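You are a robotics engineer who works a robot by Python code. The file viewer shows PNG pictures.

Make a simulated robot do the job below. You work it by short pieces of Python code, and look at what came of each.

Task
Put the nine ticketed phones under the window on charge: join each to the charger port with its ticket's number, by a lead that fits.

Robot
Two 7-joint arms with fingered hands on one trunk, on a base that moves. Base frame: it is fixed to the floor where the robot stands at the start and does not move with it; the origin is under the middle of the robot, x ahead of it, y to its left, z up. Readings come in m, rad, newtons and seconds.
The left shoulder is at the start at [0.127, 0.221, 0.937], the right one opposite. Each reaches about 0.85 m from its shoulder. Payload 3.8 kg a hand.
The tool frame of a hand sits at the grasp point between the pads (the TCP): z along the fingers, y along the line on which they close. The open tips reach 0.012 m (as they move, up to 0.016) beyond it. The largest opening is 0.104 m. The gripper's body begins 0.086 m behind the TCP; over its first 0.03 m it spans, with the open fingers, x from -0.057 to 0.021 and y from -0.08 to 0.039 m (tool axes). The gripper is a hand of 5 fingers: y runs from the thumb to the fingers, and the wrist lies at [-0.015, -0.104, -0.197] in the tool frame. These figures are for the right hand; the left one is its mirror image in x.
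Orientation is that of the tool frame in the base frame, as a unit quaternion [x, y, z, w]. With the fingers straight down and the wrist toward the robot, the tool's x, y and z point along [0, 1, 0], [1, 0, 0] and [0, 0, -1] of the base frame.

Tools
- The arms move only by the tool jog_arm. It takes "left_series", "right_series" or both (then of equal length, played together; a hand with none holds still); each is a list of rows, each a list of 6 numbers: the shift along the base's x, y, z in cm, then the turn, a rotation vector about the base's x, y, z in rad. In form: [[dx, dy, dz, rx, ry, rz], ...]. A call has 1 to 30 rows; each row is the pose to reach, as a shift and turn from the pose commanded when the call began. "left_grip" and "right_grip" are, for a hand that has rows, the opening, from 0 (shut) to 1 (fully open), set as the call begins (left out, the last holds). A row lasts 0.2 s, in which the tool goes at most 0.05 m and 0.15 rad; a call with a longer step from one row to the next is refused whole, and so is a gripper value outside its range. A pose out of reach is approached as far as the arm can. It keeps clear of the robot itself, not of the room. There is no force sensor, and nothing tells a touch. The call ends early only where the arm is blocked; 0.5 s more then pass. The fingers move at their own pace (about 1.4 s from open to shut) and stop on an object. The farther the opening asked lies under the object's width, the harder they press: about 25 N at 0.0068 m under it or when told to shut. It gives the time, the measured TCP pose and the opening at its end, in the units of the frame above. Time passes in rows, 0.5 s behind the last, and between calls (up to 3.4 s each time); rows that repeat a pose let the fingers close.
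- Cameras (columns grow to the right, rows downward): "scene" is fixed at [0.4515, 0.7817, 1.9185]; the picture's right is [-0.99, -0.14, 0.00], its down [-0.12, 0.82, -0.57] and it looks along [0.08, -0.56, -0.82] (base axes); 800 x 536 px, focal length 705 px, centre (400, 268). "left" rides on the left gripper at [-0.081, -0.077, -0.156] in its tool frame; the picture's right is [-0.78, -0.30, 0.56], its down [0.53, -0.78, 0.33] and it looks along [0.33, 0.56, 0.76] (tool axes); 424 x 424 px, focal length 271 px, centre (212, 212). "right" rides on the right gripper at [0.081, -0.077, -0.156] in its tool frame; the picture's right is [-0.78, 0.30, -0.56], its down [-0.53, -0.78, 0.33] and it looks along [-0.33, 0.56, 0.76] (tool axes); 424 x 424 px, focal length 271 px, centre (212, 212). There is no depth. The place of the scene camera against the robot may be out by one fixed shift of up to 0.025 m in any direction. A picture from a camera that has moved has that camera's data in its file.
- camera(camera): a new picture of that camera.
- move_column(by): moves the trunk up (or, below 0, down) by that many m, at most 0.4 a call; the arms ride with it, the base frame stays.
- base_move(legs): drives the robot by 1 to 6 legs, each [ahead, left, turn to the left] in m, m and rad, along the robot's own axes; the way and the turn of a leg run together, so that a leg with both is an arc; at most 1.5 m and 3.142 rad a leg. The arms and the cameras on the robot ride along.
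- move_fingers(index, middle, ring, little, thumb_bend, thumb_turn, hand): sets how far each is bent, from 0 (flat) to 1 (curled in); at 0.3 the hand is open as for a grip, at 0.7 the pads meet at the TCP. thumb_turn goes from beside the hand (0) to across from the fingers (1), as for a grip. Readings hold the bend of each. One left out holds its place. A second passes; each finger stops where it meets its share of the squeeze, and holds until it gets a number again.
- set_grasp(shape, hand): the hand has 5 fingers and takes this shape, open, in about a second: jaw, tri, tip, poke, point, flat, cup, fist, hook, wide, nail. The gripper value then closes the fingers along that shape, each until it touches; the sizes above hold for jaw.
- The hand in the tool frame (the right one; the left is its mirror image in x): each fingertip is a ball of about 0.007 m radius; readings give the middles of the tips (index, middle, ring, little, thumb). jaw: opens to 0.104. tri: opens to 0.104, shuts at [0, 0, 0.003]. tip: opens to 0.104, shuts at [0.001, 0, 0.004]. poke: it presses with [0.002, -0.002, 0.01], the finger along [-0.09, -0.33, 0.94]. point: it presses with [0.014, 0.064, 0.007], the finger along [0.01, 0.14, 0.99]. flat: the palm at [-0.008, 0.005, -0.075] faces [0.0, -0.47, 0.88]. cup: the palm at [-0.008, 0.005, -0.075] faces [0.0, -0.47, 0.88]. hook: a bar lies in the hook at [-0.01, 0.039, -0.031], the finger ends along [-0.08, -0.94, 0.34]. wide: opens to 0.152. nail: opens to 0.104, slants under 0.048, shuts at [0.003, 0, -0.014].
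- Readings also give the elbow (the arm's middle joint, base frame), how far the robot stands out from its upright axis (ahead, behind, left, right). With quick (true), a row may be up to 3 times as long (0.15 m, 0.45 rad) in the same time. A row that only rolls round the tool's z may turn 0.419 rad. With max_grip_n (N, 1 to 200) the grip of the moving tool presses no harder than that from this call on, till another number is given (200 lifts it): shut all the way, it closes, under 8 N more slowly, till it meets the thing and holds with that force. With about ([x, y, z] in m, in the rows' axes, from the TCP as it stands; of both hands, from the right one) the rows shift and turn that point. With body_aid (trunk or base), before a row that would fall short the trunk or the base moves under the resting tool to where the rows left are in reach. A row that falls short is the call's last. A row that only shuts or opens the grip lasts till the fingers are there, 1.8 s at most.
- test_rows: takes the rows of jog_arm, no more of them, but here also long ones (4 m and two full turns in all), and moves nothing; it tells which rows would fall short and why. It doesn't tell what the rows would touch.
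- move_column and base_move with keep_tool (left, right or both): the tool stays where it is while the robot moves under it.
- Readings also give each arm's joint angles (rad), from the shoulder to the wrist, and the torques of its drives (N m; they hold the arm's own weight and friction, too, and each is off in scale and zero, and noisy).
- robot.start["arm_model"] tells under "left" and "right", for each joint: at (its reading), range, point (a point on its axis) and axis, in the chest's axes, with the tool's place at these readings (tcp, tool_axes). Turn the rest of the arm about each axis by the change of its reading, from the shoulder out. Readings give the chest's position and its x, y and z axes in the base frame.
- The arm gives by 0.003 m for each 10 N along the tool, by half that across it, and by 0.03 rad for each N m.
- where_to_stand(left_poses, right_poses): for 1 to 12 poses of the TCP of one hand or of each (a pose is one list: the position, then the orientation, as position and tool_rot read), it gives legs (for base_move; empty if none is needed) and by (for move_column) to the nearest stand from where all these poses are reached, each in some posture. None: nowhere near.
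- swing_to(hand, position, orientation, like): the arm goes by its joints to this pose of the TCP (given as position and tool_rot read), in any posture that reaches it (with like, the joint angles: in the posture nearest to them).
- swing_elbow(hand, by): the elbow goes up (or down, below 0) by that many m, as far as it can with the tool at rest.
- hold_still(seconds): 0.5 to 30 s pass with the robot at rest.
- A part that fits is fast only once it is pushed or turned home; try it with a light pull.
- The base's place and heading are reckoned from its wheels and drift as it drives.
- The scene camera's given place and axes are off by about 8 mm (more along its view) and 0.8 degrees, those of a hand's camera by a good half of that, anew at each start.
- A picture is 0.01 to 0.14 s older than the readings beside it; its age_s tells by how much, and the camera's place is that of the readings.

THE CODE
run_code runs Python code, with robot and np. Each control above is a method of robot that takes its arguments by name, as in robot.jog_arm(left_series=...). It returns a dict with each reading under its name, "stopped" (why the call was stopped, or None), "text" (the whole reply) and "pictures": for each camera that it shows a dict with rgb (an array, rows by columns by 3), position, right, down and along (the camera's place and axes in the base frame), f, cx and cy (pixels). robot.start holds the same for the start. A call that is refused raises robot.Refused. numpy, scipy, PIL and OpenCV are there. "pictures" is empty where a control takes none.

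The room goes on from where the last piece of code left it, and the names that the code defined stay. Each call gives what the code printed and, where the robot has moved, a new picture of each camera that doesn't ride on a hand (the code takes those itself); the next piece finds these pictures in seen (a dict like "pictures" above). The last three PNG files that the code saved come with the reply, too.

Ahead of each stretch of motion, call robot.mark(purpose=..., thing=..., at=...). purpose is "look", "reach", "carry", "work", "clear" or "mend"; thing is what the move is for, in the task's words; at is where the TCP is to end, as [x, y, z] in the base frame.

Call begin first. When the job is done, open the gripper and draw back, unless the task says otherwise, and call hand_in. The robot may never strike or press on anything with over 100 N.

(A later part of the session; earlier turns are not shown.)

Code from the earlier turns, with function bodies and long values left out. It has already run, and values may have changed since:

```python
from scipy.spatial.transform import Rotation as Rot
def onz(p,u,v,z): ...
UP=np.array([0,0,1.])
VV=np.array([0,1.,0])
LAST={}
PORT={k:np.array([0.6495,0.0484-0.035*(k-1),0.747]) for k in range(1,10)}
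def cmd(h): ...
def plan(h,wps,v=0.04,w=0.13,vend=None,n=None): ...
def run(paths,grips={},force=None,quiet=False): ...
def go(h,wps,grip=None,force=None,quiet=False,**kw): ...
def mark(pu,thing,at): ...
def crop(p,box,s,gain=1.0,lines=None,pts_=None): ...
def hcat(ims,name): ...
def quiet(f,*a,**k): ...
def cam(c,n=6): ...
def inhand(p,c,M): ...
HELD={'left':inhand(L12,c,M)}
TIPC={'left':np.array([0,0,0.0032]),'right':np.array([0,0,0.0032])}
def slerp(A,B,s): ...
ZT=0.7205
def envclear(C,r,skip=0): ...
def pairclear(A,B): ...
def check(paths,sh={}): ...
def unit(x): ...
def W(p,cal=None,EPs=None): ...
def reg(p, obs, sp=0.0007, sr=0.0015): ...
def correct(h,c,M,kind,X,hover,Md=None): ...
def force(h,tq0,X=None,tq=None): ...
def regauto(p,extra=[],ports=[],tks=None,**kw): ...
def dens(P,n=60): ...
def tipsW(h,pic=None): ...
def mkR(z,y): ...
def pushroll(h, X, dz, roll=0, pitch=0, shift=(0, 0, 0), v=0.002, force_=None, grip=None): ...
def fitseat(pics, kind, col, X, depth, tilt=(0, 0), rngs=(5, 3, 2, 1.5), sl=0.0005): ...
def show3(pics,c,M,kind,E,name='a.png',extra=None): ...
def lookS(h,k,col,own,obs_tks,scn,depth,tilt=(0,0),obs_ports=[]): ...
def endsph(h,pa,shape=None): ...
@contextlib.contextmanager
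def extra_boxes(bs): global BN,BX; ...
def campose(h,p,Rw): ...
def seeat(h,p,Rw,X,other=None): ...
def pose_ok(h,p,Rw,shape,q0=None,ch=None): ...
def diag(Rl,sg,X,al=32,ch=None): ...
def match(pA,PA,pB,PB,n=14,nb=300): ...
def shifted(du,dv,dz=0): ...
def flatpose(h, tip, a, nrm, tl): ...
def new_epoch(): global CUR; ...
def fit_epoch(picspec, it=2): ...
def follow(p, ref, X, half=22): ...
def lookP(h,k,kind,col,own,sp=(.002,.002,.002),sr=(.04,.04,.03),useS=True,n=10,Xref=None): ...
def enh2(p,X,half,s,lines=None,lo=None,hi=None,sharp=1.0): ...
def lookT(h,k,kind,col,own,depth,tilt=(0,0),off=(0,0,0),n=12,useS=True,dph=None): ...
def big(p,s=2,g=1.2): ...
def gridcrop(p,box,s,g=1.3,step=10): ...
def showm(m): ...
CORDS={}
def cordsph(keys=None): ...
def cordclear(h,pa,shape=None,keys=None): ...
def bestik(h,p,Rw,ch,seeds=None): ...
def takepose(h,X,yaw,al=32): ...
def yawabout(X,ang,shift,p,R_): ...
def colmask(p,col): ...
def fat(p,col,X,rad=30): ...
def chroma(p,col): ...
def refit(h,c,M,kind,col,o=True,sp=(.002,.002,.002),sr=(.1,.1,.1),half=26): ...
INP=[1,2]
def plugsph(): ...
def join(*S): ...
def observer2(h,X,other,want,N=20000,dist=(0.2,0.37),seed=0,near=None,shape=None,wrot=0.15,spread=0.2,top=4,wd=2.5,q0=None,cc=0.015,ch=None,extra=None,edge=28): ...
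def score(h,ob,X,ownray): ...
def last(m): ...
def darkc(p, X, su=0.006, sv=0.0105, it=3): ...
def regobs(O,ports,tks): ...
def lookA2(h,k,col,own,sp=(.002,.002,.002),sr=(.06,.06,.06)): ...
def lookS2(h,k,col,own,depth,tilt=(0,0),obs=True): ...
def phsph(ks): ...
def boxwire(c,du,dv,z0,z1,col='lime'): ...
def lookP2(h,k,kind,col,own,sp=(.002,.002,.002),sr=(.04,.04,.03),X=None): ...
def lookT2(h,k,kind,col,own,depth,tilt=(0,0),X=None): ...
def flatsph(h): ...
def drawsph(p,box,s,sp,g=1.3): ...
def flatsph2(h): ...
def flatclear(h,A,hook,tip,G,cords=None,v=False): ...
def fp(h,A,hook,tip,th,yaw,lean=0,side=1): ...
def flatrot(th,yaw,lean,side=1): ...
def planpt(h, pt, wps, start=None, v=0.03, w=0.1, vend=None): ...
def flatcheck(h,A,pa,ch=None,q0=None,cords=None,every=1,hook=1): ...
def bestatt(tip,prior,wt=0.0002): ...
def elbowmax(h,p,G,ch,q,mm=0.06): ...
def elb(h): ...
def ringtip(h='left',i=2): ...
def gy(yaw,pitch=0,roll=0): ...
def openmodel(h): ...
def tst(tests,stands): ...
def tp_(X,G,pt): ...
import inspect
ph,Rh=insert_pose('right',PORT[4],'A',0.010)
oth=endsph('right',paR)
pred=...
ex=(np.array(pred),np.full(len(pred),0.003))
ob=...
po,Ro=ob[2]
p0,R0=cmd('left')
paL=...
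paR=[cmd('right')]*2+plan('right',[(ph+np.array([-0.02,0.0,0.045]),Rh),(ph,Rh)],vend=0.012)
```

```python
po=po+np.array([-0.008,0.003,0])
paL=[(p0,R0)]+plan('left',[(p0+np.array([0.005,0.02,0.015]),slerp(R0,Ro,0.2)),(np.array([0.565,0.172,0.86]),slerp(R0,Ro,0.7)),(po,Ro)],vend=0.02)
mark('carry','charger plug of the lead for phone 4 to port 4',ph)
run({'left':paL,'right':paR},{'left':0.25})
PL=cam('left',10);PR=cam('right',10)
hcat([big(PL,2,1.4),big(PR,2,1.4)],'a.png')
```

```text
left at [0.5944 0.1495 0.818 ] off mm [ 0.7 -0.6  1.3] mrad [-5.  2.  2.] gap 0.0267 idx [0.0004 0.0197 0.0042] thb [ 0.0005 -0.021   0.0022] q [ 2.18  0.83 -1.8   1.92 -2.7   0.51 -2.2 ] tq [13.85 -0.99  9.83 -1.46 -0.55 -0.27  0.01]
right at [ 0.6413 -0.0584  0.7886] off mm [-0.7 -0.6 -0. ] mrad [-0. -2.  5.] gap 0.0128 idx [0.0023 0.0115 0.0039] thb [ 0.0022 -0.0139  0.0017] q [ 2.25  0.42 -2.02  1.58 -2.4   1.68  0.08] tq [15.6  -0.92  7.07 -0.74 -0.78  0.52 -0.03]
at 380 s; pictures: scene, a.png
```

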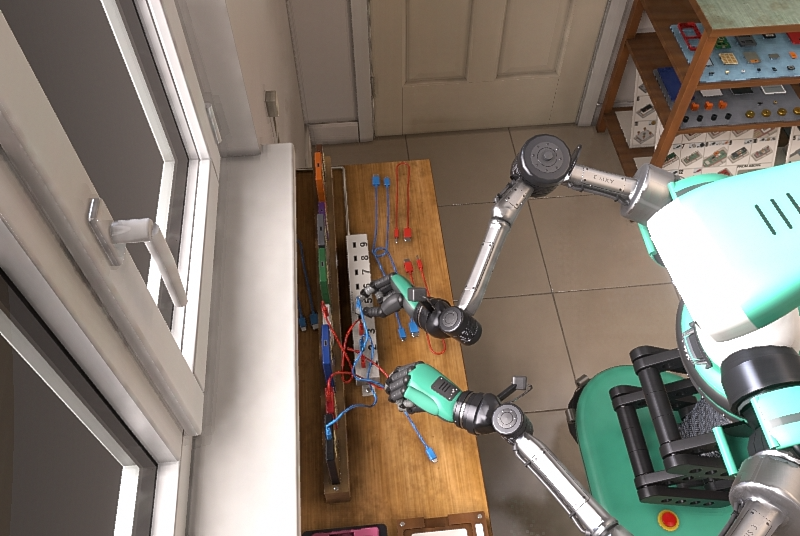

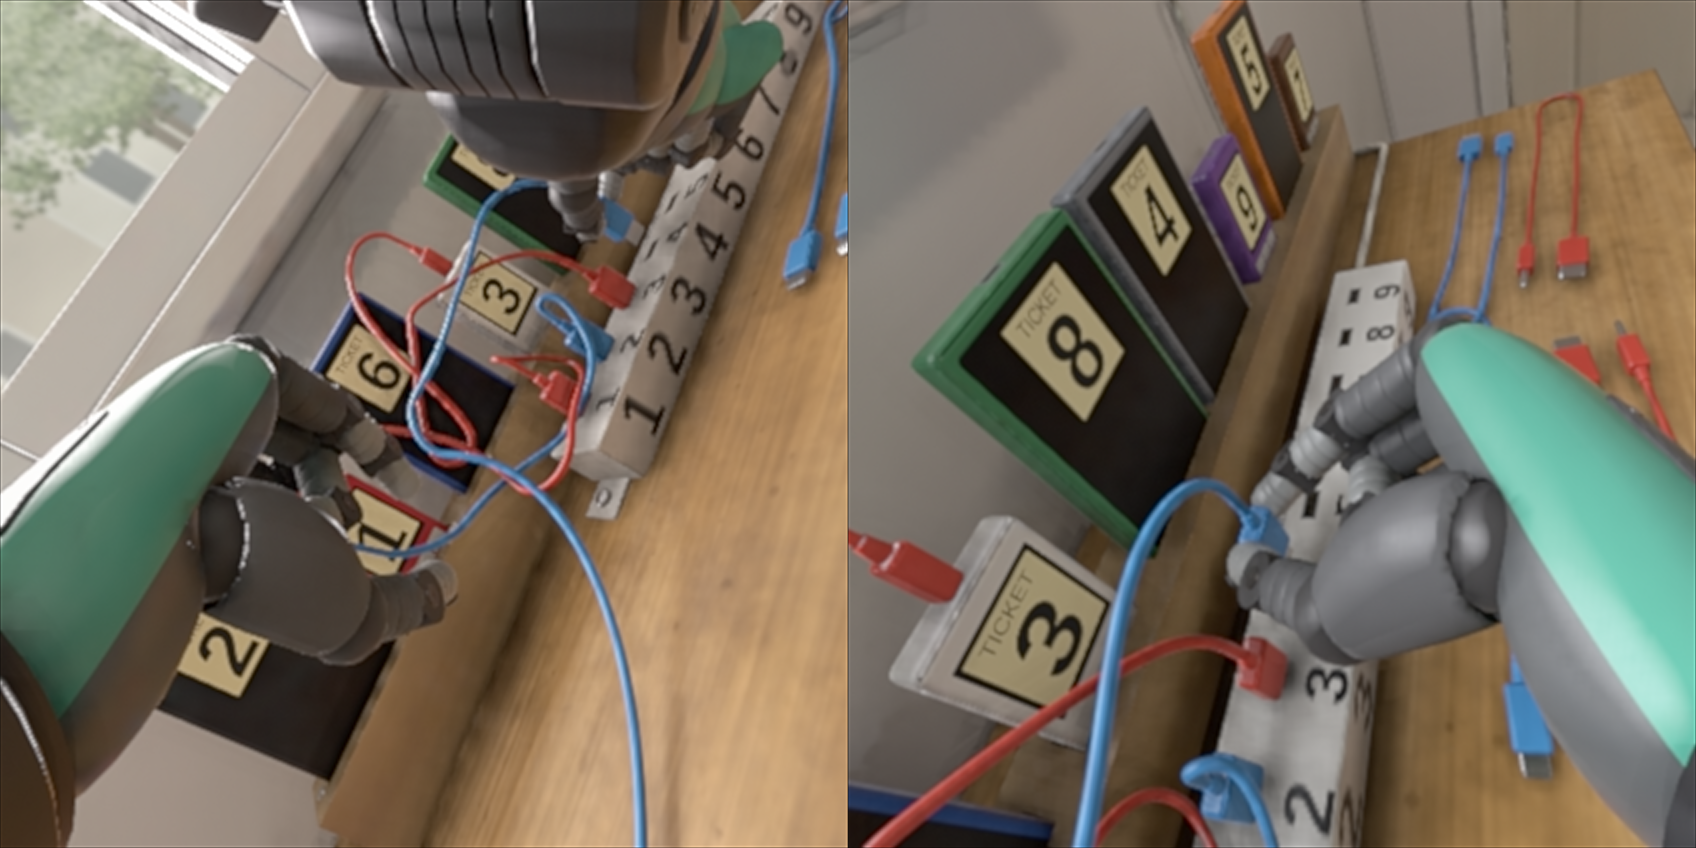

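```python
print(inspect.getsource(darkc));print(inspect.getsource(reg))
regobs(PL,[4,5],[3])
OREF={k:PL[k] for k in('position','right','down','along','pose','ep','adj') if k in PL}
regauto(PR,ports=[5,8,9],tks=[8,4,9,3])
c,M,P,O=lookA2('right',4,'blue',([5,8,9],[8,4,9,3]))
```

```text
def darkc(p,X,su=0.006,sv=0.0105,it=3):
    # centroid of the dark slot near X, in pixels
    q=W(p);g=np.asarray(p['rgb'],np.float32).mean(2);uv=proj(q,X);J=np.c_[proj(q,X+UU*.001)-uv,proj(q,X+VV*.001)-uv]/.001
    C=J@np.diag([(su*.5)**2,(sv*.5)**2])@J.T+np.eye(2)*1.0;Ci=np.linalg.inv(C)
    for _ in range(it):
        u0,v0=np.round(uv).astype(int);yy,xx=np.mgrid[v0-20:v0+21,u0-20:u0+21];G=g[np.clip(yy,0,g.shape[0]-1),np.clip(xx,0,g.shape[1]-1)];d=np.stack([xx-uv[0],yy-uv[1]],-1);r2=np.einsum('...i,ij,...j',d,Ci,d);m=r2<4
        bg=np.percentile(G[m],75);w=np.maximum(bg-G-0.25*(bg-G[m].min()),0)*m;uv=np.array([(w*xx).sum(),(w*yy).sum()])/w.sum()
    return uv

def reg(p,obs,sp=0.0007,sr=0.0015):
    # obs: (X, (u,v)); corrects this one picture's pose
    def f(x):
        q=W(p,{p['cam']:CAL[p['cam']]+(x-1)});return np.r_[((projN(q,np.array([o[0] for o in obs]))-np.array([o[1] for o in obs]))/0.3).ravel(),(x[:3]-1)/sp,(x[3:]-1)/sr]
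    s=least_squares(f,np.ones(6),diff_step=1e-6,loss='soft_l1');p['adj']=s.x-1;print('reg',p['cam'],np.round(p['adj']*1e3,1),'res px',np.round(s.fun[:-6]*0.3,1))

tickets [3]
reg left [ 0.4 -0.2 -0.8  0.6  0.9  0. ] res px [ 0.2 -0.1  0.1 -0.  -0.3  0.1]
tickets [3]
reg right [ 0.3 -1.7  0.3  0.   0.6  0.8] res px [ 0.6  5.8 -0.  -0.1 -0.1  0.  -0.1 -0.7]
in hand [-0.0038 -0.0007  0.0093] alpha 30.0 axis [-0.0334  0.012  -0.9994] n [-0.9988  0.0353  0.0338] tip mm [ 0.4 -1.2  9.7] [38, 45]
at 380 s; pictures: a.png
```

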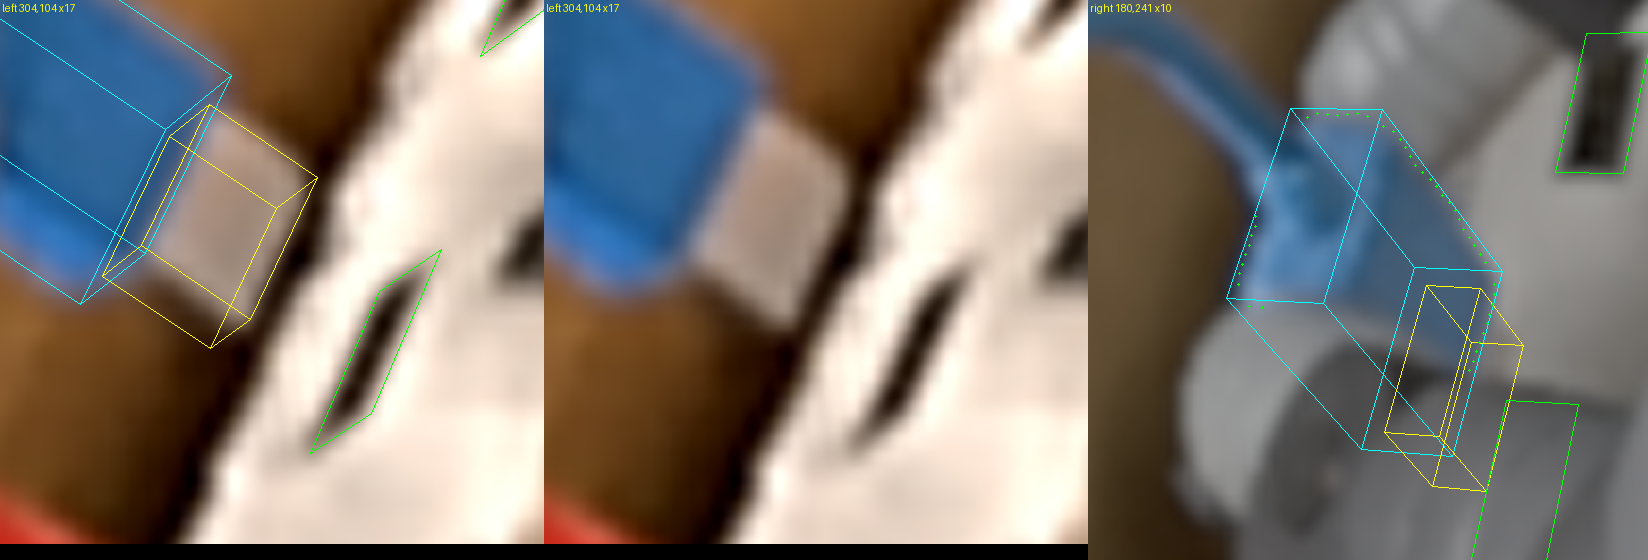

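```python
own=([8,9],[3])
c,M,P,O=quiet(lookA2,'right',4,'blue',own) if False else lookA2('right',4,'blue',own)
HELD['right']=inhand(P,c,M)
X=PORT[4]+np.array([-0.0007,0.0006,0])
pt,Rt=correct('right',c,M,'A',X,0.0012)
mark('work','charger plug into port 4',pt)
run({'right':plan('right',[(pt,Rt)],v=0.005)})
c,M,P,O=lookA2('right',4,'blue',own)
```

```text
in hand [-0.0039 -0.0007  0.0095] alpha 30.0 axis [-0.0333  0.0159 -0.9993] n [-0.9987  0.0386  0.0339] tip mm [ 0.7 -1.5  9.5] [38, 45]
right at [ 0.6404 -0.0581  0.7799] off mm [ 0.8 -2.5 -0.1] mrad [ 0. -3.  8.] gap 0.0128 idx [0.0023 0.0115 0.0039] thb [ 0.0022 -0.0139  0.0017] q [ 2.24  0.43 -2.05  1.62 -2.46  1.66  0.12] tq [15.42 -1.05  6.85 -0.81 -0.78  0.51 -0.07]
in hand [-0.004  -0.0007  0.0096] alpha 30.1 axis [ 0.0051  0.019  -0.9998] n [-0.9999  0.0132 -0.0049] tip mm [0.3 0.7 1.2] [32, 44]
at 381 s; pictures: scene, a.png
```

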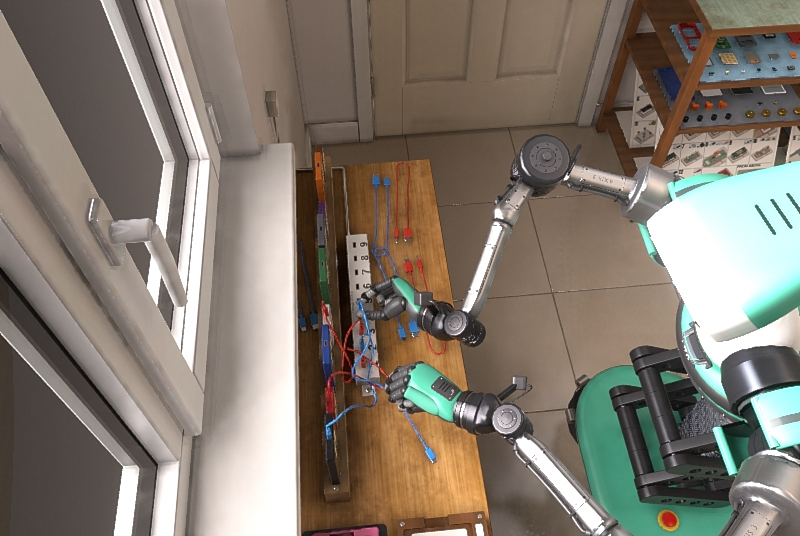

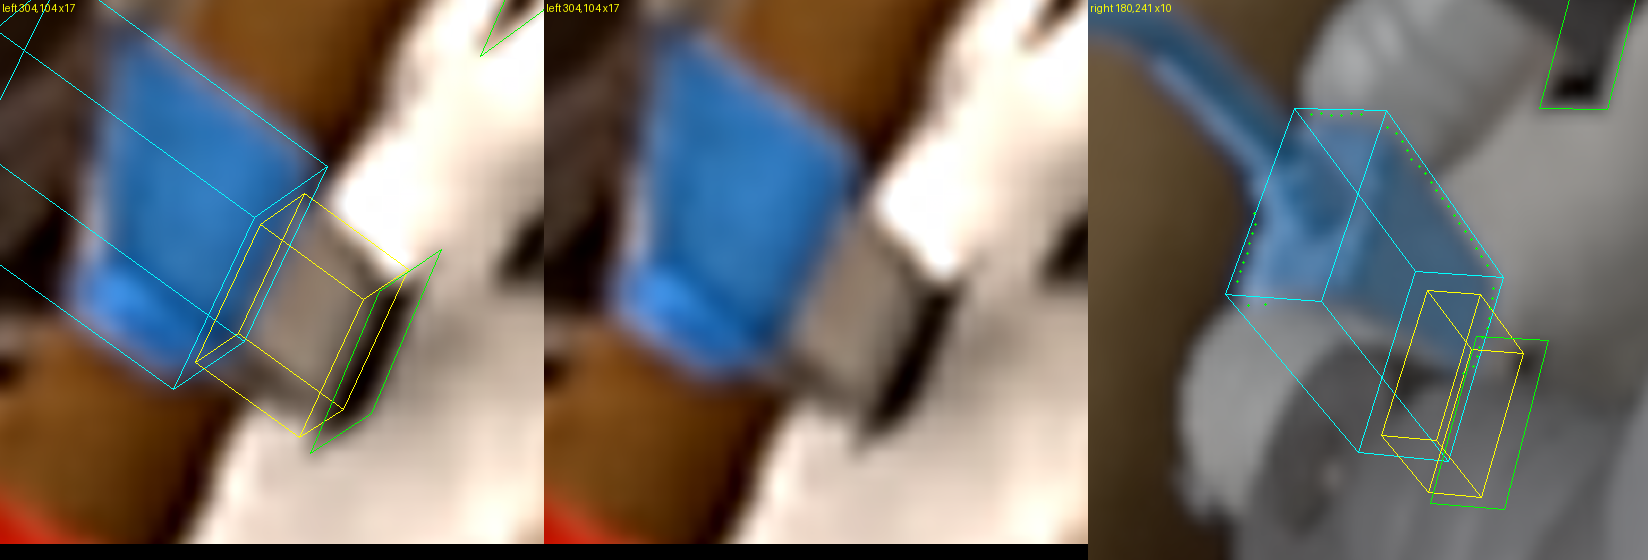

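```python
tq0=np.array(LAST['right_joint torques']);t,Rt=cmd('right')
sh=np.array([-0.0011,0,0])
go('right',[(t+sh-UP*0.0003,Rt),(t+sh-UP*0.009,Rt)],v=0.002)
print(force('right',tq0,PORT[4]))
c,M,P,O=lookS2('right',4,'blue',own,0.003)
```

```text
right at [ 0.64   -0.0574  0.7758] off mm [ 1.5 -1.8  4.8] mrad [ -0. -10.   3.] gap 0.0128 idx [0.0023 0.0115 0.0039] thb [ 0.0023 -0.0142  0.002 ] q [ 2.22  0.42 -2.05  1.61 -2.47  1.66  0.13] tq [10.66 -2.31  5.1   0.65  0.38 -0.35 -0.29]
(array([-0.6, -1.6,  7.1]), array([-0.46, -0.31, -0.11,  0.04, -0.13,  0.09,  0.05]))
depth 2.6 top->+v -0.4 top->wall 0.7 yaw -0.8 lat [-0.2  0.5] [30, 45]
in hand [-0.0029 -0.0001  0.0092]
at 383 s; pictures: scene, a.png
```

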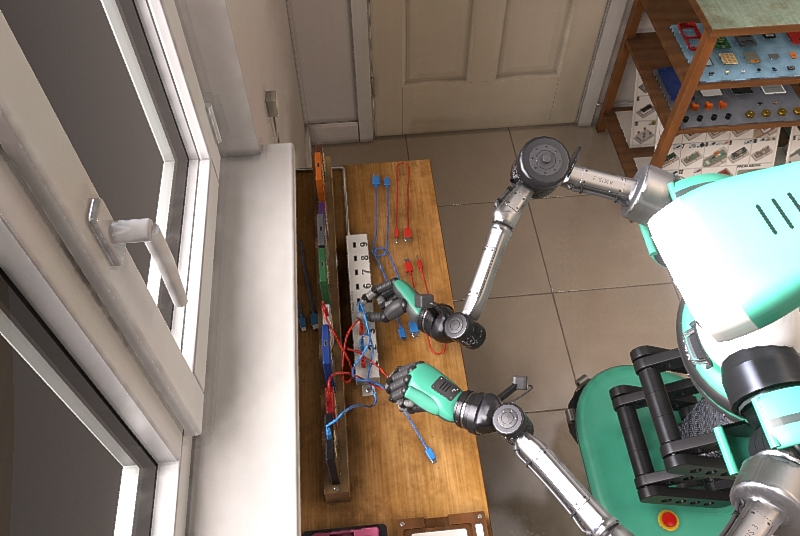

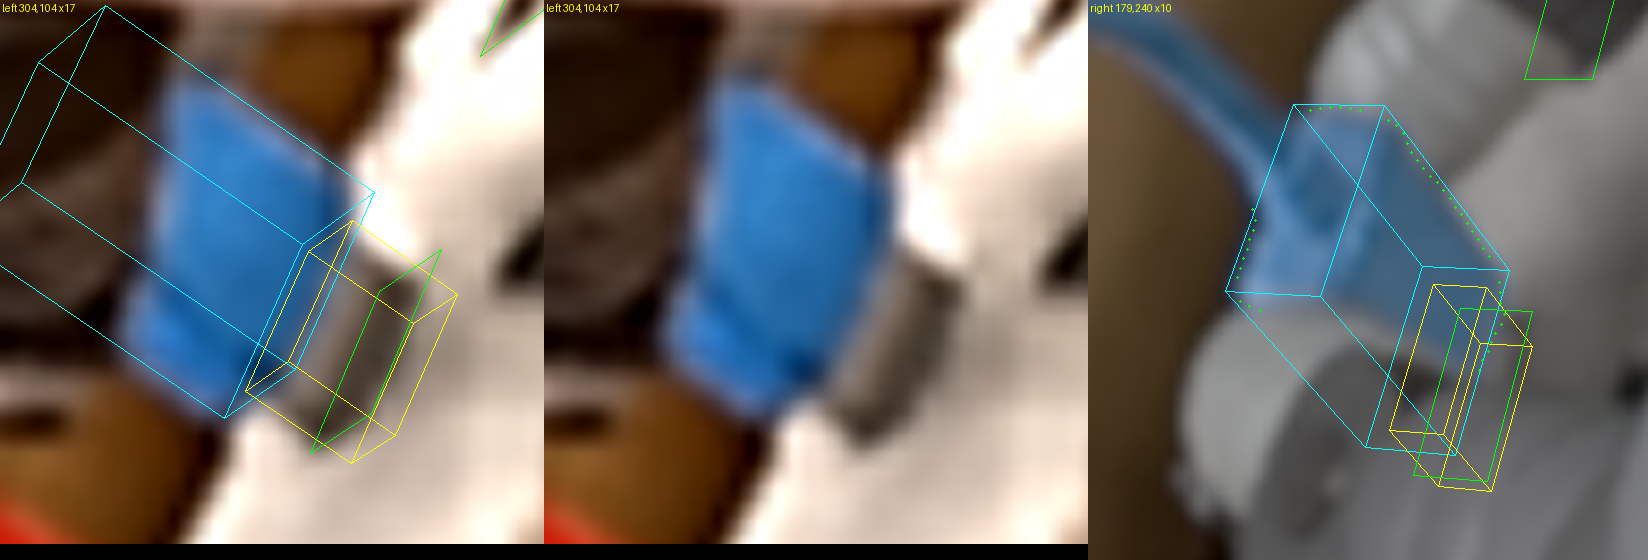

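```python
t,Rt=cmd('right')
go('right',[(t-UP*0.010,Rt)],v=0.002,force=18,grip=0)
print(force('right',tq0,PORT[4]))
c,M,P,O=lookS2('right',4,'blue',own,0.007)
```

```text
right at [ 0.6382 -0.0554  0.7707] off mm [-0.3  0.2  9.7] mrad [ -6. -21.   6.] gap 0.0125 idx [0.0008 0.0106 0.0045] thb [ 0.0038 -0.0139  0.0017] q [ 2.21  0.42 -2.06  1.61 -2.48  1.66  0.15] tq [ 5.11 -1.73  1.76  1.46  2.06 -1.07 -0.58]
(array([-2.3, -0.4, 16.7]), array([-0.35, -0.35, -0.36,  0.19, -0.17,  0.08,  0.12]))
depth 3.4 top->+v 1.9 top->wall -4.8 yaw -1.1 lat [-0.   0.8] [24, 47]
in hand [ 0.0005 -0.0002  0.0079]
at 384 s; pictures: scene, a.png
```

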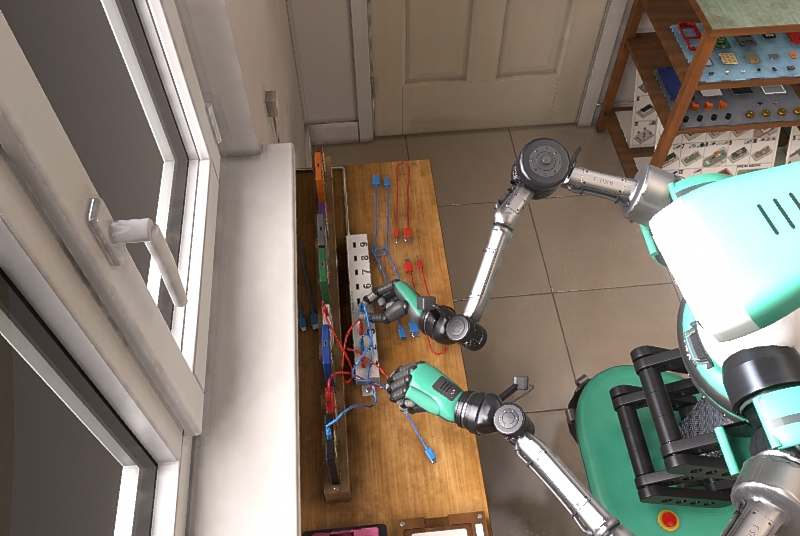

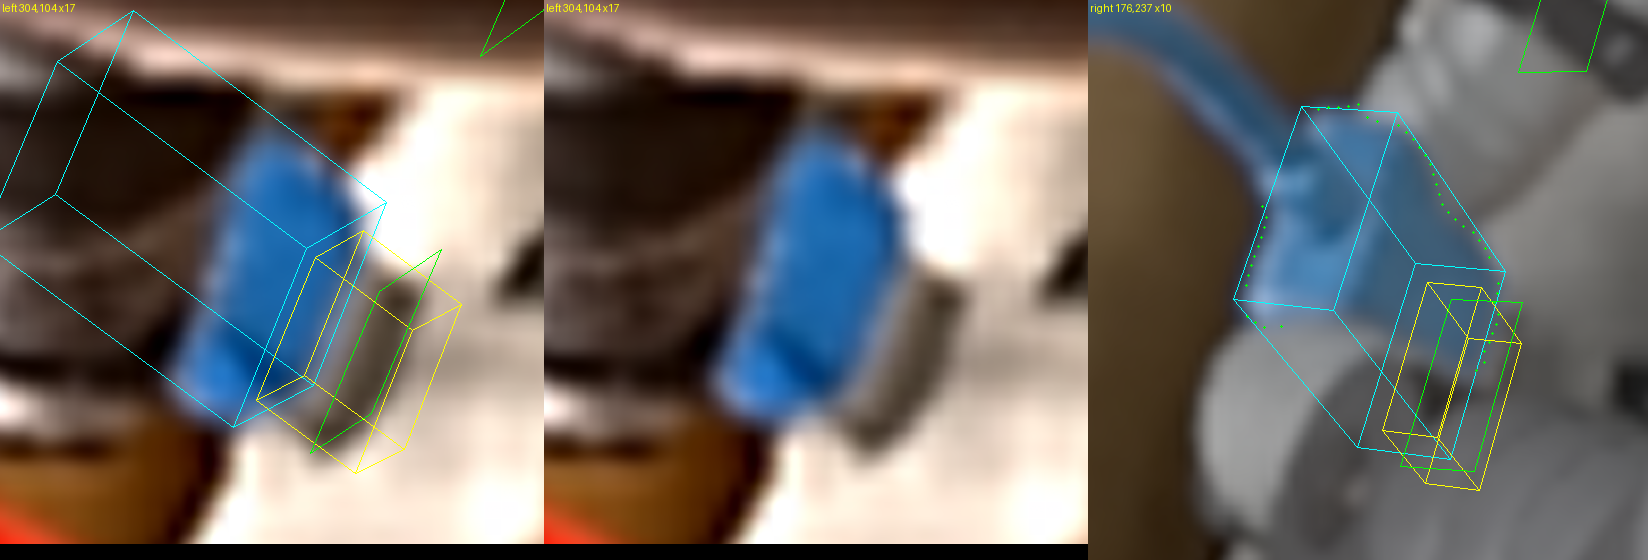

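```python
pushroll('right',PORT[4],0.0,roll=-0.5,pitch=2.0,shift=(0.0018,-0.0006,0),v=0.001)
print(force('right',tq0,PORT[4]))
c,M,P,O=lookS2('right',4,'blue',own,0.005)
```

```text
right at [ 0.6394 -0.0566  0.7664] off mm [-1.3 -0.3  5. ] mrad [ -2. -13.   2.] gap 0.0118 idx [0.0008 0.0106 0.0045] thb [ 0.0028 -0.014   0.0014] q [ 2.21  0.43 -2.04  1.6  -2.45  1.65  0.11] tq [ 9.59 -1.96  4.24  0.22  0.72 -0.36 -0.37]
(array([-1.6, -0.6,  9.3]), array([-0.37, -0.55, -0.09, -0.12, -0.08,  0.1 ,  0.03]))
depth 10.1 top->+v -2.6 top->wall 3.7 yaw 0.9 lat [0.2 0.2] [24, 45]
in hand [-0.0012 -0.      0.0087]
at 386 s; pictures: scene, a.png
```

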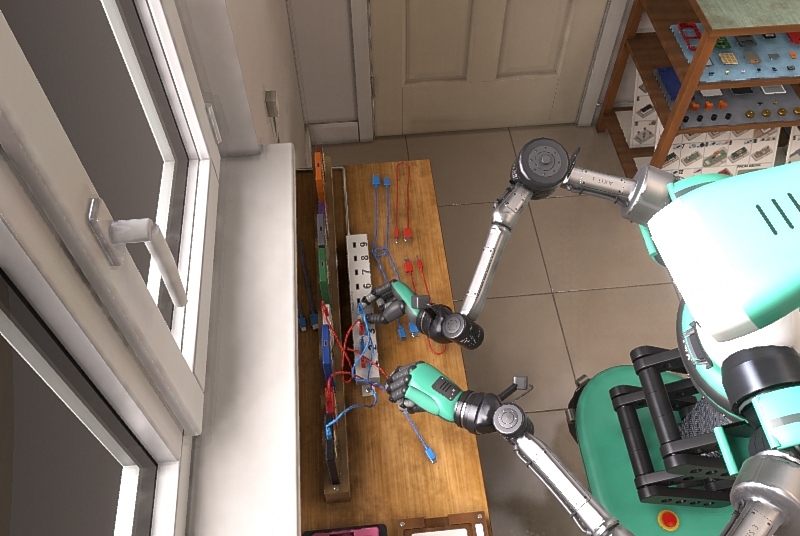

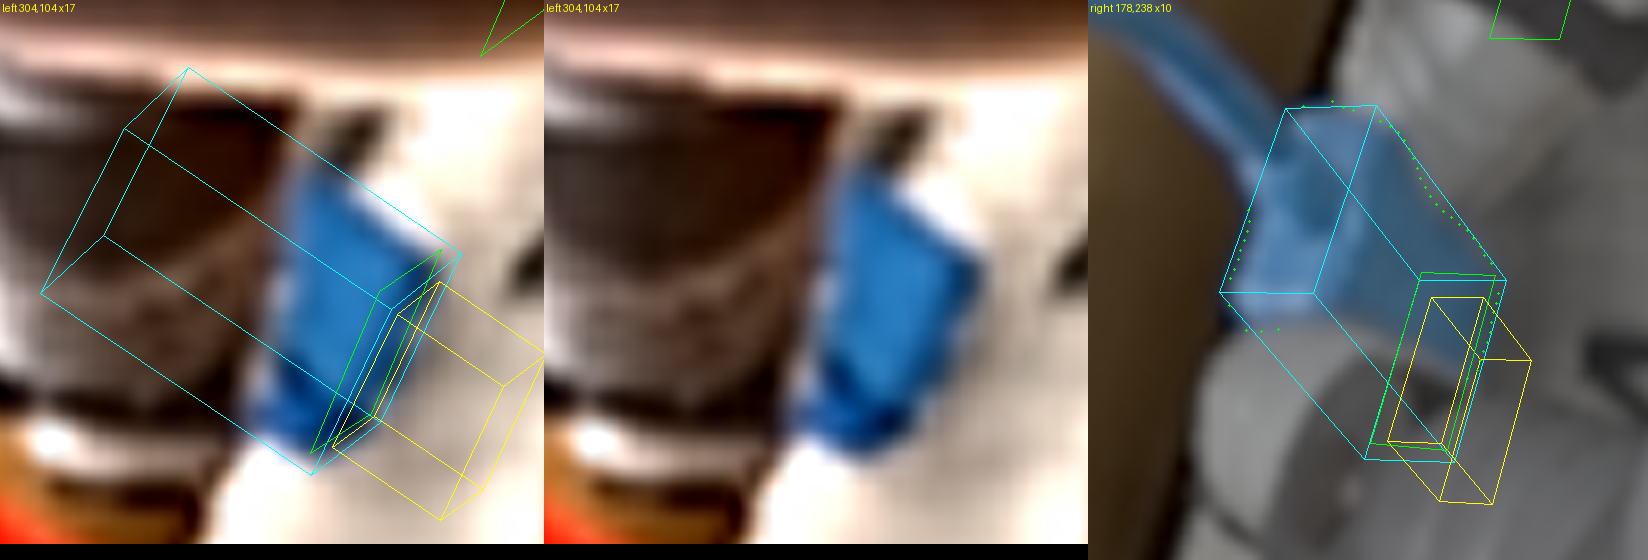

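```python
t,Rt=cmd('right')
run({'right':[(t-UP*0.002,Rt)]*2+plan('right',[(t+UP*0.012,Rt)],v=0.004)})
print(force('right',tq0,PORT[4]))
c,M,P,O=lookS2('right',4,'blue',own,0.009)
```

```text
right at [ 0.6414 -0.0569  0.7715] off mm [ 0.7 -0.6 -1.9] mrad [ 3. -3.  4.] gap 0.0108 idx [0.0008 0.0106 0.0045] thb [-0.0021 -0.0132  0.0018] q [ 2.22  0.43 -2.04  1.6  -2.44  1.65  0.09] tq [17.62 -0.61  8.   -2.32 -1.66  1.39  0.15]
(array([ 0.2,  1.8, -4.8]), array([-0.7 , -0.6 ,  0.23, -0.33, -0.01,  0.14,  0.05]))
depth 9.6 top->+v 1.3 top->wall 5.3 yaw 4.1 lat [ 0.1 -0. ] [26, 44]
in hand [-0.006  -0.0003  0.01  ]
at 387 s; pictures: scene, a.png
```

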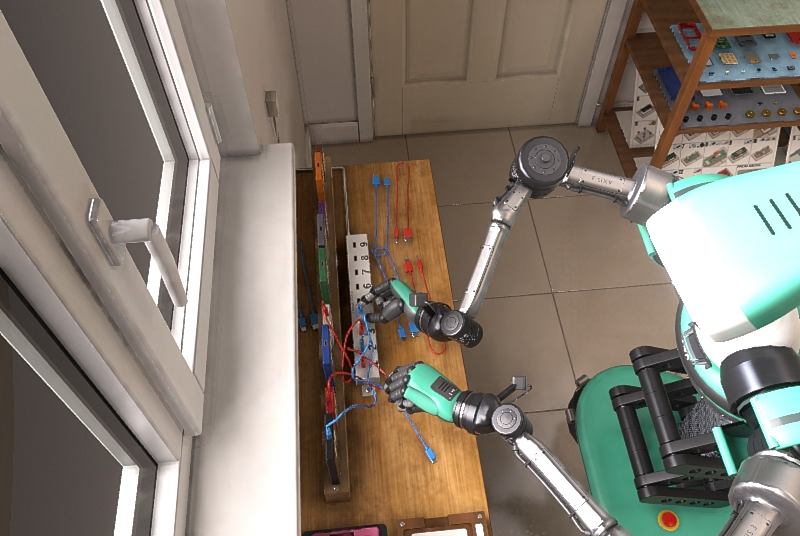

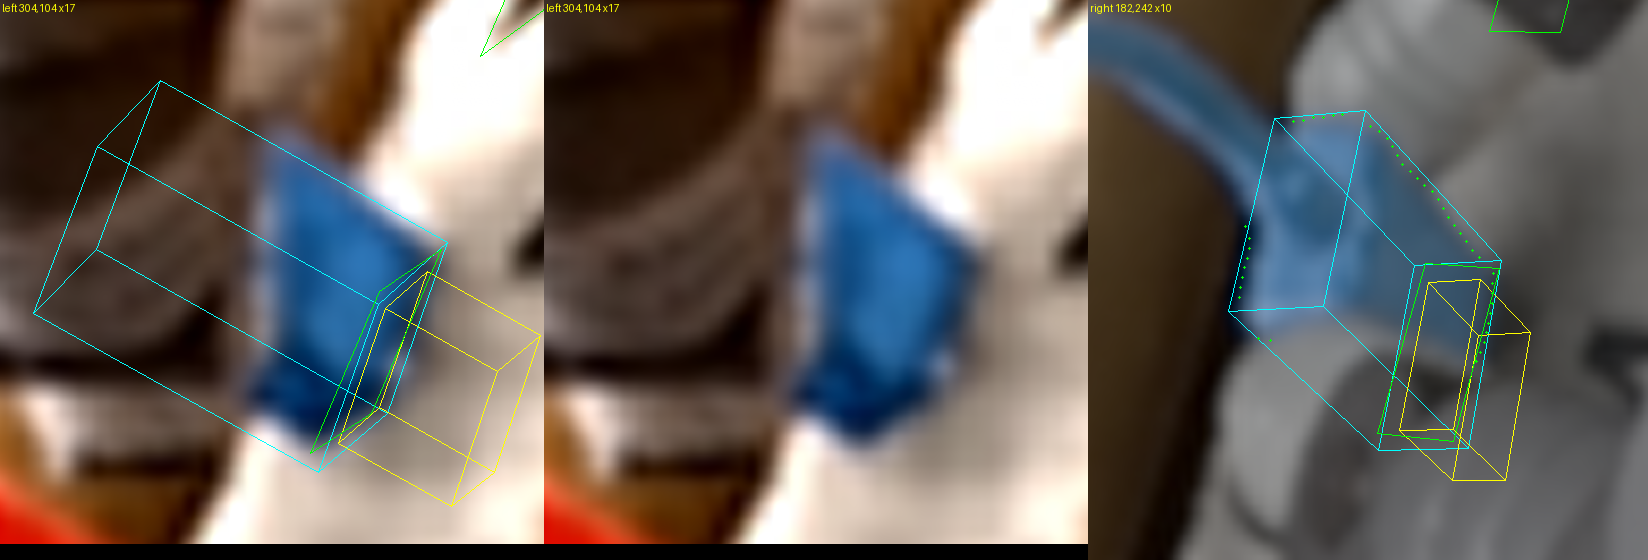

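```python
PS=cam('scene',10);PL=cam('left',10)
hcat([gridcrop(PS,(320,280,470,480),5),gridcrop(PL,(180,70,380,424),3)],'a.png')
```

```text
at 387 s; pictures: a.png
```

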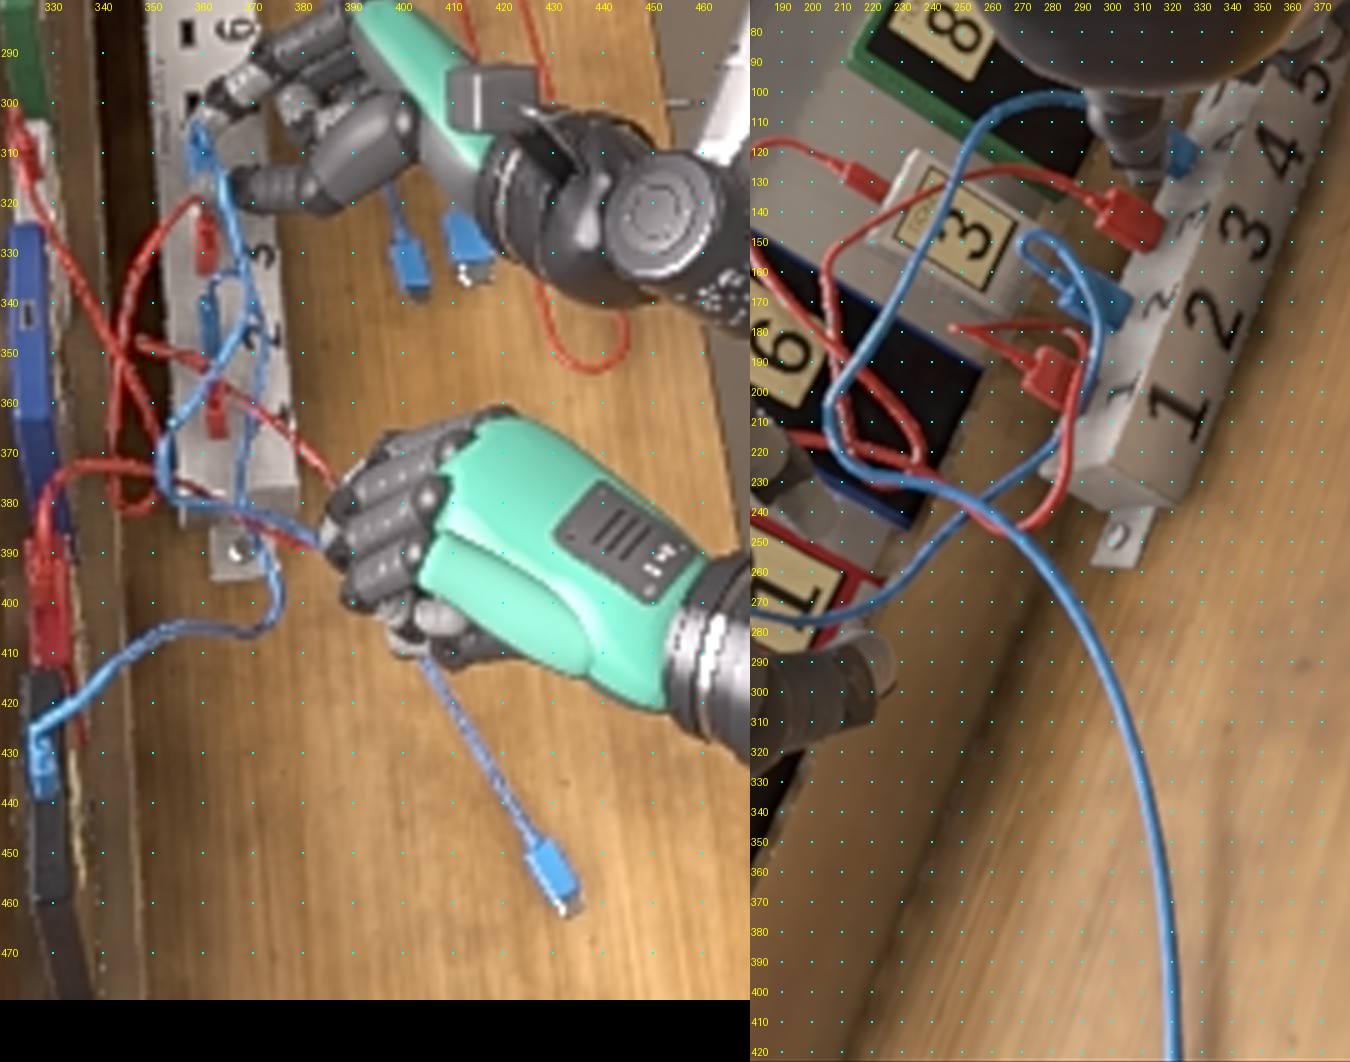

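```python
sL=[(290,103),(272,102),(256,110),(245,135),(232,162),(215,188),(206,206),(212,222),(230,229),(250,235),(270,250),(290,278),(305,315),(315,360),(320,410)]
sS=[(360,308),(363,316),(367,330),(369,341),(362,353),(353,366),(352,374),(356,380),(368,382),(382,388),(395,398),(404,411),(415,429),(426,448)]
m=match(PL,sL,PS,sS,n=22);showm(m)
print(onz(W(PS),430,454,ZT+0.003) if True else 0)
```

```text
[([0.643, -0.045, 0.801], 0, np.float64(4.0))]
[([0.643, -0.033, 0.82], 0, np.float64(3.5))]
[([0.641, -0.014, 0.832], 8, np.float64(-0.4))]
[([0.636, 0.011, 0.831], 28, np.float64(-0.8))]
[([0.633, 0.034, 0.83], 47, np.float64(-0.2))]
[([0.634, 0.053, 0.83], 63, np.float64(-0.6))]
[([0.645, 0.067, 0.831], 78, np.float64(-0.8))]
[([0.659, 0.083, 0.83], 96, np.float64(-0.3))]
[([0.665, 0.099, 0.824], 114, np.float64(-0.7))]
[([0.663, 0.105, 0.807], 127, np.float64(-0.1))]
[([0.642, 0.105, 0.793], 148, np.float64(-0.0))]
[([0.627, 0.106, 0.78], 163, np.float64(-0.3))]
[([0.611, 0.113, 0.77], 181, np.float64(-0.5))]
[([0.598, 0.122, 0.762], 197, np.float64(-0.2))]
[([0.589, 0.132, 0.754], 211, np.float64(-0.1))]
[([0.583, 0.141, 0.747], 223, np.float64(-0.2))]
[([0.577, 0.151, 0.742], 235, np.float64(-0.1))]
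[([0.571, 0.161, 0.738], 246, np.float64(-0.4))]
[([0.566, 0.171, 0.734], 257, np.float64(-0.0))]
[([0.562, 0.18, 0.732], 267, np.float64(-0.0))]
[([0.557, 0.189, 0.73], 276, np.float64(-0.5))]
[([0.553, 0.197, 0.728], 285, np.float64(-0.4))]
[0.5417 0.2211 0.7235]
at 387 s; pictures: none, as the robot has not moved
```

```python
cord4=np.array([[0.647,-0.057,0.775]]+[r[0][0] for r in m]+[[0.546,0.212,0.724]])
Xc=np.array([0.580,0.146,0.7445]);d=unit(cord4[17]-cord4[15]);print(d)
def pinchrot(h,d,beta,gam):
    # x along d (left) ; beta: lean about d (fingers forward), gam: turn about y
    x=unit(d)*(1 if h=='left' else -1);z=unit(-UP+x*(x@UP));R0=Rot.from_matrix(np.array([x,np.cross(z,x),z]).T)
    return R0*Rot.from_euler('x',-beta,degrees=True)*Rot.from_euler('y',gam,degrees=True)
for beta in(0,20,35,45):
  for gam in(-10,10,25):
    G=pinchrot('left',d,beta,gam);p=Xc-G.apply(TIPC['left'])
    q,e,mg,sp=pose_ok('left',p,G,('tip',0.02))
    print(beta,gam,'z',np.round(G.apply([0,0,1]),2),'e %.4f m %.2f'%(e,mg),np.round(q,2),envclear(*sp),'cords %.3f'%pairclear(sp,cordsph()))
```

```text
[-0.4694  0.7429 -0.4773]
0 -10 z [ 0.33 -0.53 -0.78] e 0.0000 m 0.34 [ 1.88  0.69 -1.53  1.89 -2.52  1.19 -0.96] (0.0164, 0, 'table') cords 0.038
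0 10 z [ 0.17 -0.27 -0.95] e 0.0000 m 0.62 [ 2.08  0.49 -1.66  1.69 -2.22  1.39 -1.18] (0.0162, 0, 'table') cords 0.026
0 25 z [ 0.03 -0.05 -1.  ] e 0.0000 m 0.49 [ 2.18  0.31 -1.75  1.47 -2.04  1.52 -1.36] (0.0162, 0, 'table') cords 0.014
20 -10 z [ 0.6  -0.32 -0.73] e 0.0000 m 0.10 [ 2.11  0.51 -1.91  1.93 -2.77  1.43 -0.57] (0.0115, 3, 'table') cords 0.039
20 10 z [ 0.44 -0.06 -0.9 ] e 0.0000 m 0.42 [ 2.19  0.33 -1.88  1.73 -2.42  1.59 -0.84] (0.0116, 3, 'table') cords 0.030
20 25 z [ 0.28  0.14 -0.95] e 0.0000 m 0.33 [ 2.24  0.16 -1.92  1.5  -2.2   1.68 -1.03] (0.0116, 3, 'table') cords 0.021
35 -10 z [ 0.76 -0.15 -0.63] e 0.0000 m 0.14 [ 2.29  0.24 -2.21  1.86 -2.72  1.63 -0.27] (0.0081, 3, 'table') cords 0.041
35 10 z [ 0.6   0.11 -0.79] e 0.0000 m 0.28 [ 2.27  0.13 -2.08  1.66 -2.42  1.73 -0.61] (0.0081, 3, 'table') cords 0.036
35 25 z [ 0.43  0.29 -0.85] e 0.0000 m 0.20 [ 2.26 -0.   -2.06  1.43 -2.22  1.81 -0.83] (0.0081, 3, 'table') cords 0.028
45 -10 z [ 0.85 -0.04 -0.53] e 0.0000 m 0.20 [ 2.31  0.06 -2.33  1.77 -2.66  1.76 -0.16] (0.006, 3, 'table') cords 0.043
45 10 z [ 0.68  0.22 -0.69] e 0.0000 m 0.18 [ 2.28 -0.01 -2.19  1.57 -2.39  1.83 -0.49] (0.0061, 3, 'table') cords 0.038
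45 25 z [ 0.51  0.4  -0.76] e 0.0000 m 0.11 [ 2.24 -0.12 -2.15  1.33 -2.23  1.9  -0.74] (0.0061, 3, 'table') cords 0.033
at 387 s; pictures: none, as the robot has not moved
```

```python
INP.append(4) if 4 not in INP else None
CORDS[4]=cord4
print({k:(type(v),np.shape(v)) for k,v in CORDS.items()})
G=pinchrot('left',d,30,5);pg=Xc-G.apply(TIPC['left']);zg=G.apply([0,0,1])
t,Rt=cmd('right');zr=Rt.apply([0,0,1])
pw_,Rw_=takepose('right',(0.525,0.035,0.885),60)
paR=[(t-UP*0.002,Rt)]*2+plan('right',[(t-zr*0.03,Rt),(t-zr*0.08+UP*0.01,slerp(Rt,Rw_,0.1)),(pw_,Rw_)])
p0,R0=cmd('left')
paL=plan('left',[(np.array([0.565,0.155,0.80]),slerp(R0,G,0.7)),(pg-zg*0.03,G)],n=len(paR))
check({'right':paR,'left':paL},{'right':('tip',0.022),'left':('tip',0.022)});cordclear('left',paL,('tip',0.022));cordclear('right',paR[4:],('tip',0.022))
```

```text
{1: (<class 'numpy.ndarray'>, (15, 3)), 2: (<class 'numpy.ndarray'>, (14, 3)), 3: (<class 'numpy.ndarray'>, (12, 3)), 4: (<class 'numpy.ndarray'>, (24, 3))}
left n 13 err 0.0377 margin 0.00 |j6| 0.59 body ((0.054, 10, 'table'), 12) fingers ((0.0327, 3, 'table'), 12) q [ 2.25  0.29 -1.96  1.84 -2.51  1.73 -0.65]
right n 13 err 0.0000 margin 0.21 |j6| 0.93 body ((0.0097, 7, 'charger'), 0) fingers ((0.0122, 3, 'charger'), 0) q [ 2.19  1.1  -1.61  2.25 -2.4   0.93 -0.78]
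between (-0.0144, 12)
cords left (0.0192, 0, 0, [0.627, 0.152, 0.814])
cords right (0.064, 0, 3, [0.642, -0.024, 0.828])
at 387 s; pictures: none, as the robot has not moved
```

```python
pw_,Rw_=takepose('right',(0.545,-0.05,0.89),35)
paR=[(t-UP*0.002,Rt)]*2+plan('right',[(t-zr*0.03,Rt),(t-zr*0.07+UP*0.015,slerp(Rt,Rw_,0.1)),(pw_,Rw_)])
for be,ga in[(30,5),(25,12),(20,15)]:
  G=pinchrot('left',d,be,ga);pg=Xc-G.apply(TIPC['left']);zg=G.apply([0,0,1])
  for tl in(0,15,25):
    Rm=Rot.from_euler('y',tl,degrees=True)*slerp(R0,G,0.5)
    paL=plan('left',[(np.array([0.57,0.155,0.805]),Rm),(pg-zg*0.03,G)],n=len(paR));print(be,ga,tl)
    check({'right':paR,'left':paL},{'right':('tip',0.022),'left':('tip',0.022)});cordclear('left',paL,('tip',0.022))
```

```text
30 5 0
left n 13 err 0.0394 margin 0.00 |j6| 0.59 body ((0.054, 10, 'table'), 12) fingers ((0.0327, 3, 'table'), 12) q [ 2.25  0.29 -1.96  1.84 -2.5   1.73 -0.64]
right n 13 err 0.0000 margin 0.25 |j6| 1.28 body ((0.0097, 7, 'charger'), 0) fingers ((0.0122, 3, 'charger'), 0) q [ 2.23  1.11 -1.63  2.26 -2.51  1.31 -0.53]
between (-0.0003, 3)
cords left (0.0192, 0, 0, [0.627, 0.152, 0.814])
30 5 15
left n 14 err 0.0000 margin 0.20 |j6| 0.58 body ((0.054, 10, 'table'), 13) fingers ((0.0327, 3, 'table'), 13) q [ 2.21  0.31 -1.92  1.84 -2.54  1.75 -0.68]
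right n 14 err 0.0000 margin 0.25 |j6| 1.28 body ((0.0097, 7, 'charger'), 0) fingers ((0.0122, 3, 'charger'), 0) q [ 2.21  1.11 -1.61  2.26 -2.52  1.32 -0.54]
between (-0.0027, 3)
cords left (0.0187, 0, 0, [0.627, 0.152, 0.814])
30 5 25
left n 15 err 0.0000 margin 0.24 |j6| 0.58 body ((0.054, 10, 'table'), 14) fingers ((0.0327, 3, 'table'), 14) q [ 2.24  0.3  -1.94  1.84 -2.52  1.74 -0.66]
right n 15 err 0.0000 margin 0.25 |j6| 1.28 body ((0.0097, 7, 'charger'), 0) fingers ((0.0122, 3, 'charger'), 0) q [ 2.18  1.11 -1.58  2.26 -2.52  1.32 -0.55]
between (0.0005, 3)
cords left (0.0184, 1, 0, [0.627, 0.152, 0.814])
25 12 0
left n 13 err 0.0138 margin 0.00 |j6| 0.60 body ((0.0625, 10, 'table'), 12) fingers ((0.0363, 3, 'table'), 12) q [ 2.22  0.29 -1.86  1.75 -2.4   1.73 -0.83]
right n 13 err 0.0000 margin 0.25 |j6| 1.28 body ((0.0097, 7, 'charger'), 0) fingers ((0.0122, 3, 'charger'), 0) q [ 2.23  1.11 -1.63  2.26 -2.51  1.31 -0.53]
between (-0.0063, 3)
cords left (0.0192, 0, 0, [0.627, 0.152, 0.814])
25 12 15
left n 14 err 0.0000 margin 0.22 |j6| 0.59 body ((0.0625, 10, 'table'), 13) fingers ((0.0363, 3, 'table'), 13) q [ 2.23  0.29 -1.87  1.75 -2.39  1.72 -0.82]
right n 14 err 0.0000 margin 0.25 |j6| 1.28 body ((0.0097, 7, 'charger'), 0) fingers ((0.0122, 3, 'charger'), 0) q [ 2.21  1.11 -1.61  2.26 -2.52  1.32 -0.54]
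between (-0.0065, 3)
cords left (0.0187, 0, 0, [0.627, 0.152, 0.814])
25 12 25
left n 15 err 0.0000 margin 0.25 |j6| 0.58 body ((0.0625, 10, 'table'), 14) fingers ((0.0363, 3, 'table'), 14) q [ 2.26  0.28 -1.9   1.75 -2.37  1.7  -0.81]
right n 15 err 0.0000 margin 0.25 |j6| 1.28 body ((0.0097, 7, 'charger'), 0) fingers ((0.0122, 3, 'charger'), 0) q [ 2.18  1.11 -1.58  2.26 -2.52  1.32 -0.55]
between (-0.0003, 3)
cords left (0.0185, 0, 0, [0.627, 0.152, 0.814])
20 15 0
left n 13 err 0.0000 margin 0.02 |j6| 0.60 body ((0.0668, 7, 'table'), 12) fingers ((0.0389, 3, 'table'), 12) q [ 2.2   0.31 -1.8   1.71 -2.35  1.7  -0.95]
right n 13 err 0.0000 margin 0.25 |j6| 1.28 body ((0.0097, 7, 'charger'), 0) fingers ((0.0122, 3, 'charger'), 0) q [ 2.23  1.11 -1.63  2.26 -2.51  1.31 -0.53]
between (-0.0097, 3)
cords left (0.0192, 0, 0, [0.627, 0.152, 0.814])
20 15 15
left n 14 err 0.0000 margin 0.22 |j6| 0.58 body ((0.0668, 7, 'table'), 13) fingers ((0.0389, 3, 'table'), 13) q [ 2.23  0.3  -1.83  1.71 -2.32  1.68 -0.93]
right n 14 err 0.0000 margin 0.25 |j6| 1.28 body ((0.0097, 7, 'charger'), 0) fingers ((0.0122, 3, 'charger'), 0) q [ 2.21  1.11 -1.61  2.26 -2.52  1.32 -0.54]
between (-0.0062, 3)
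cords left (0.0188, 0, 0, [0.627, 0.152, 0.814])
20 15 25
left n 15 err 0.0000 margin 0.26 |j6| 0.57 body ((0.0668, 7, 'table'), 14) fingers ((0.0389, 3, 'table'), 14) q [ 2.26  0.3  -1.86  1.71 -2.29  1.66 -0.92]
right n 15 err 0.0000 margin 0.25 |j6| 1.28 body ((0.0097, 7, 'charger'), 0) fingers ((0.0122, 3, 'charger'), 0) q [ 2.18  1.11 -1.58  2.26 -2.52  1.32 -0.55]
between (0.0016, 3)
cords left (0.0186, 0, 0, [0.627, 0.152, 0.814])
at 387 s; pictures: none, as the robot has not moved
```

```python
G=pinchrot('left',d,28,8);pg=Xc-G.apply(TIPC['left']);zg=G.apply([0,0,1])
pw_,Rw_=takepose('right',(0.55,-0.09,0.885),40)
paR=[(t-UP*0.002,Rt)]*2+plan('right',[(t-zr*0.03,Rt),(t-zr*0.07+UP*0.015-VV*0.01,slerp(Rt,Rw_,0.15)),(pw_,Rw_)])
Rm=Rot.from_euler('y',15,degrees=True)*slerp(R0,G,0.5)
paL=[(p0,R0)]*6+plan('left',[(np.array([0.57,0.155,0.805]),Rm),(pg-zg*0.03,G)])
check({'right':paR,'left':paL},{'right':('tip',0.022),'left':('tip',0.022)});cordclear('left',paL,('tip',0.022));cordclear('right',paR[4:],('tip',0.022))
print(pairclear(endsph('right',paR,('tip',0.022)),endsph('left',paL+[(pg,G)],('tip',0.022))))
```

```text
left n 20 err 0.0000 margin 0.18 |j6| 0.53 body ((0.0577, 10, 'table'), 19) fingers ((0.0343, 3, 'table'), 19) q [ 2.21  0.3  -1.89  1.81 -2.49  1.74 -0.74]
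right n 20 err 0.0000 margin 0.26 |j6| 1.07 body ((0.0097, 7, 'charger'), 0) fingers ((0.0122, 3, 'charger'), 0) q [ 2.    1.28 -1.4   2.24 -2.48  1.12 -0.75]
between (0.0483, 2)
cords left (0.0186, 0, 0, [0.627, 0.152, 0.814])
cords right (0.0608, 0, 3, [0.643, -0.035, 0.818])
0.0848
at 387 s; pictures: none, as the robot has not moved
```

```python
mark('reach','cord near the phone plug of lead 4',pg)
run({'right':paR,'left':paL},{'right':0.2,'left':0.2})
PL=cam('left',8);PR=cam('right',8);PS=cam('scene',6)
ln=[(a,b,'yellow') for a,b in zip(cord4[:-1],cord4[1:])]
hcat([crop(PL,(120,160,330,370),4,1.4,ln,[(Xc,'red')]),crop(PR,(0,100,424,424),2,1.4,ln,[(Xc,'red')])],'a.png')
```

```text
right at [ 0.5492 -0.0908  0.8847] off mm [-0.8 -0.8 -0.3] mrad [ 1. -4.  1.] gap 0.0185 idx [0.0001 0.0163 0.0038] thb [ 0.0003 -0.0183  0.0034] q [ 2.6   1.24 -2.06  2.24 -2.47  1.   -0.59] tq [ 9.13 -4.91  7.69 -0.5  -0.7  -0.15 -0.04]
left at [0.5639 0.1467 0.7732] off mm [2.2 0.7 1. ] mrad [-3. -4. -3.] gap 0.0216 idx [-0.0005  0.0179  0.0045] thb [ 0.0003 -0.0179  0.0028] q [ 2.11  0.33 -1.8   1.8  -2.59  1.77 -0.81] tq [14.61  0.73  8.23 -0.81 -1.22  0.36 -0.03]
at 393 s; pictures: scene, a.png
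```

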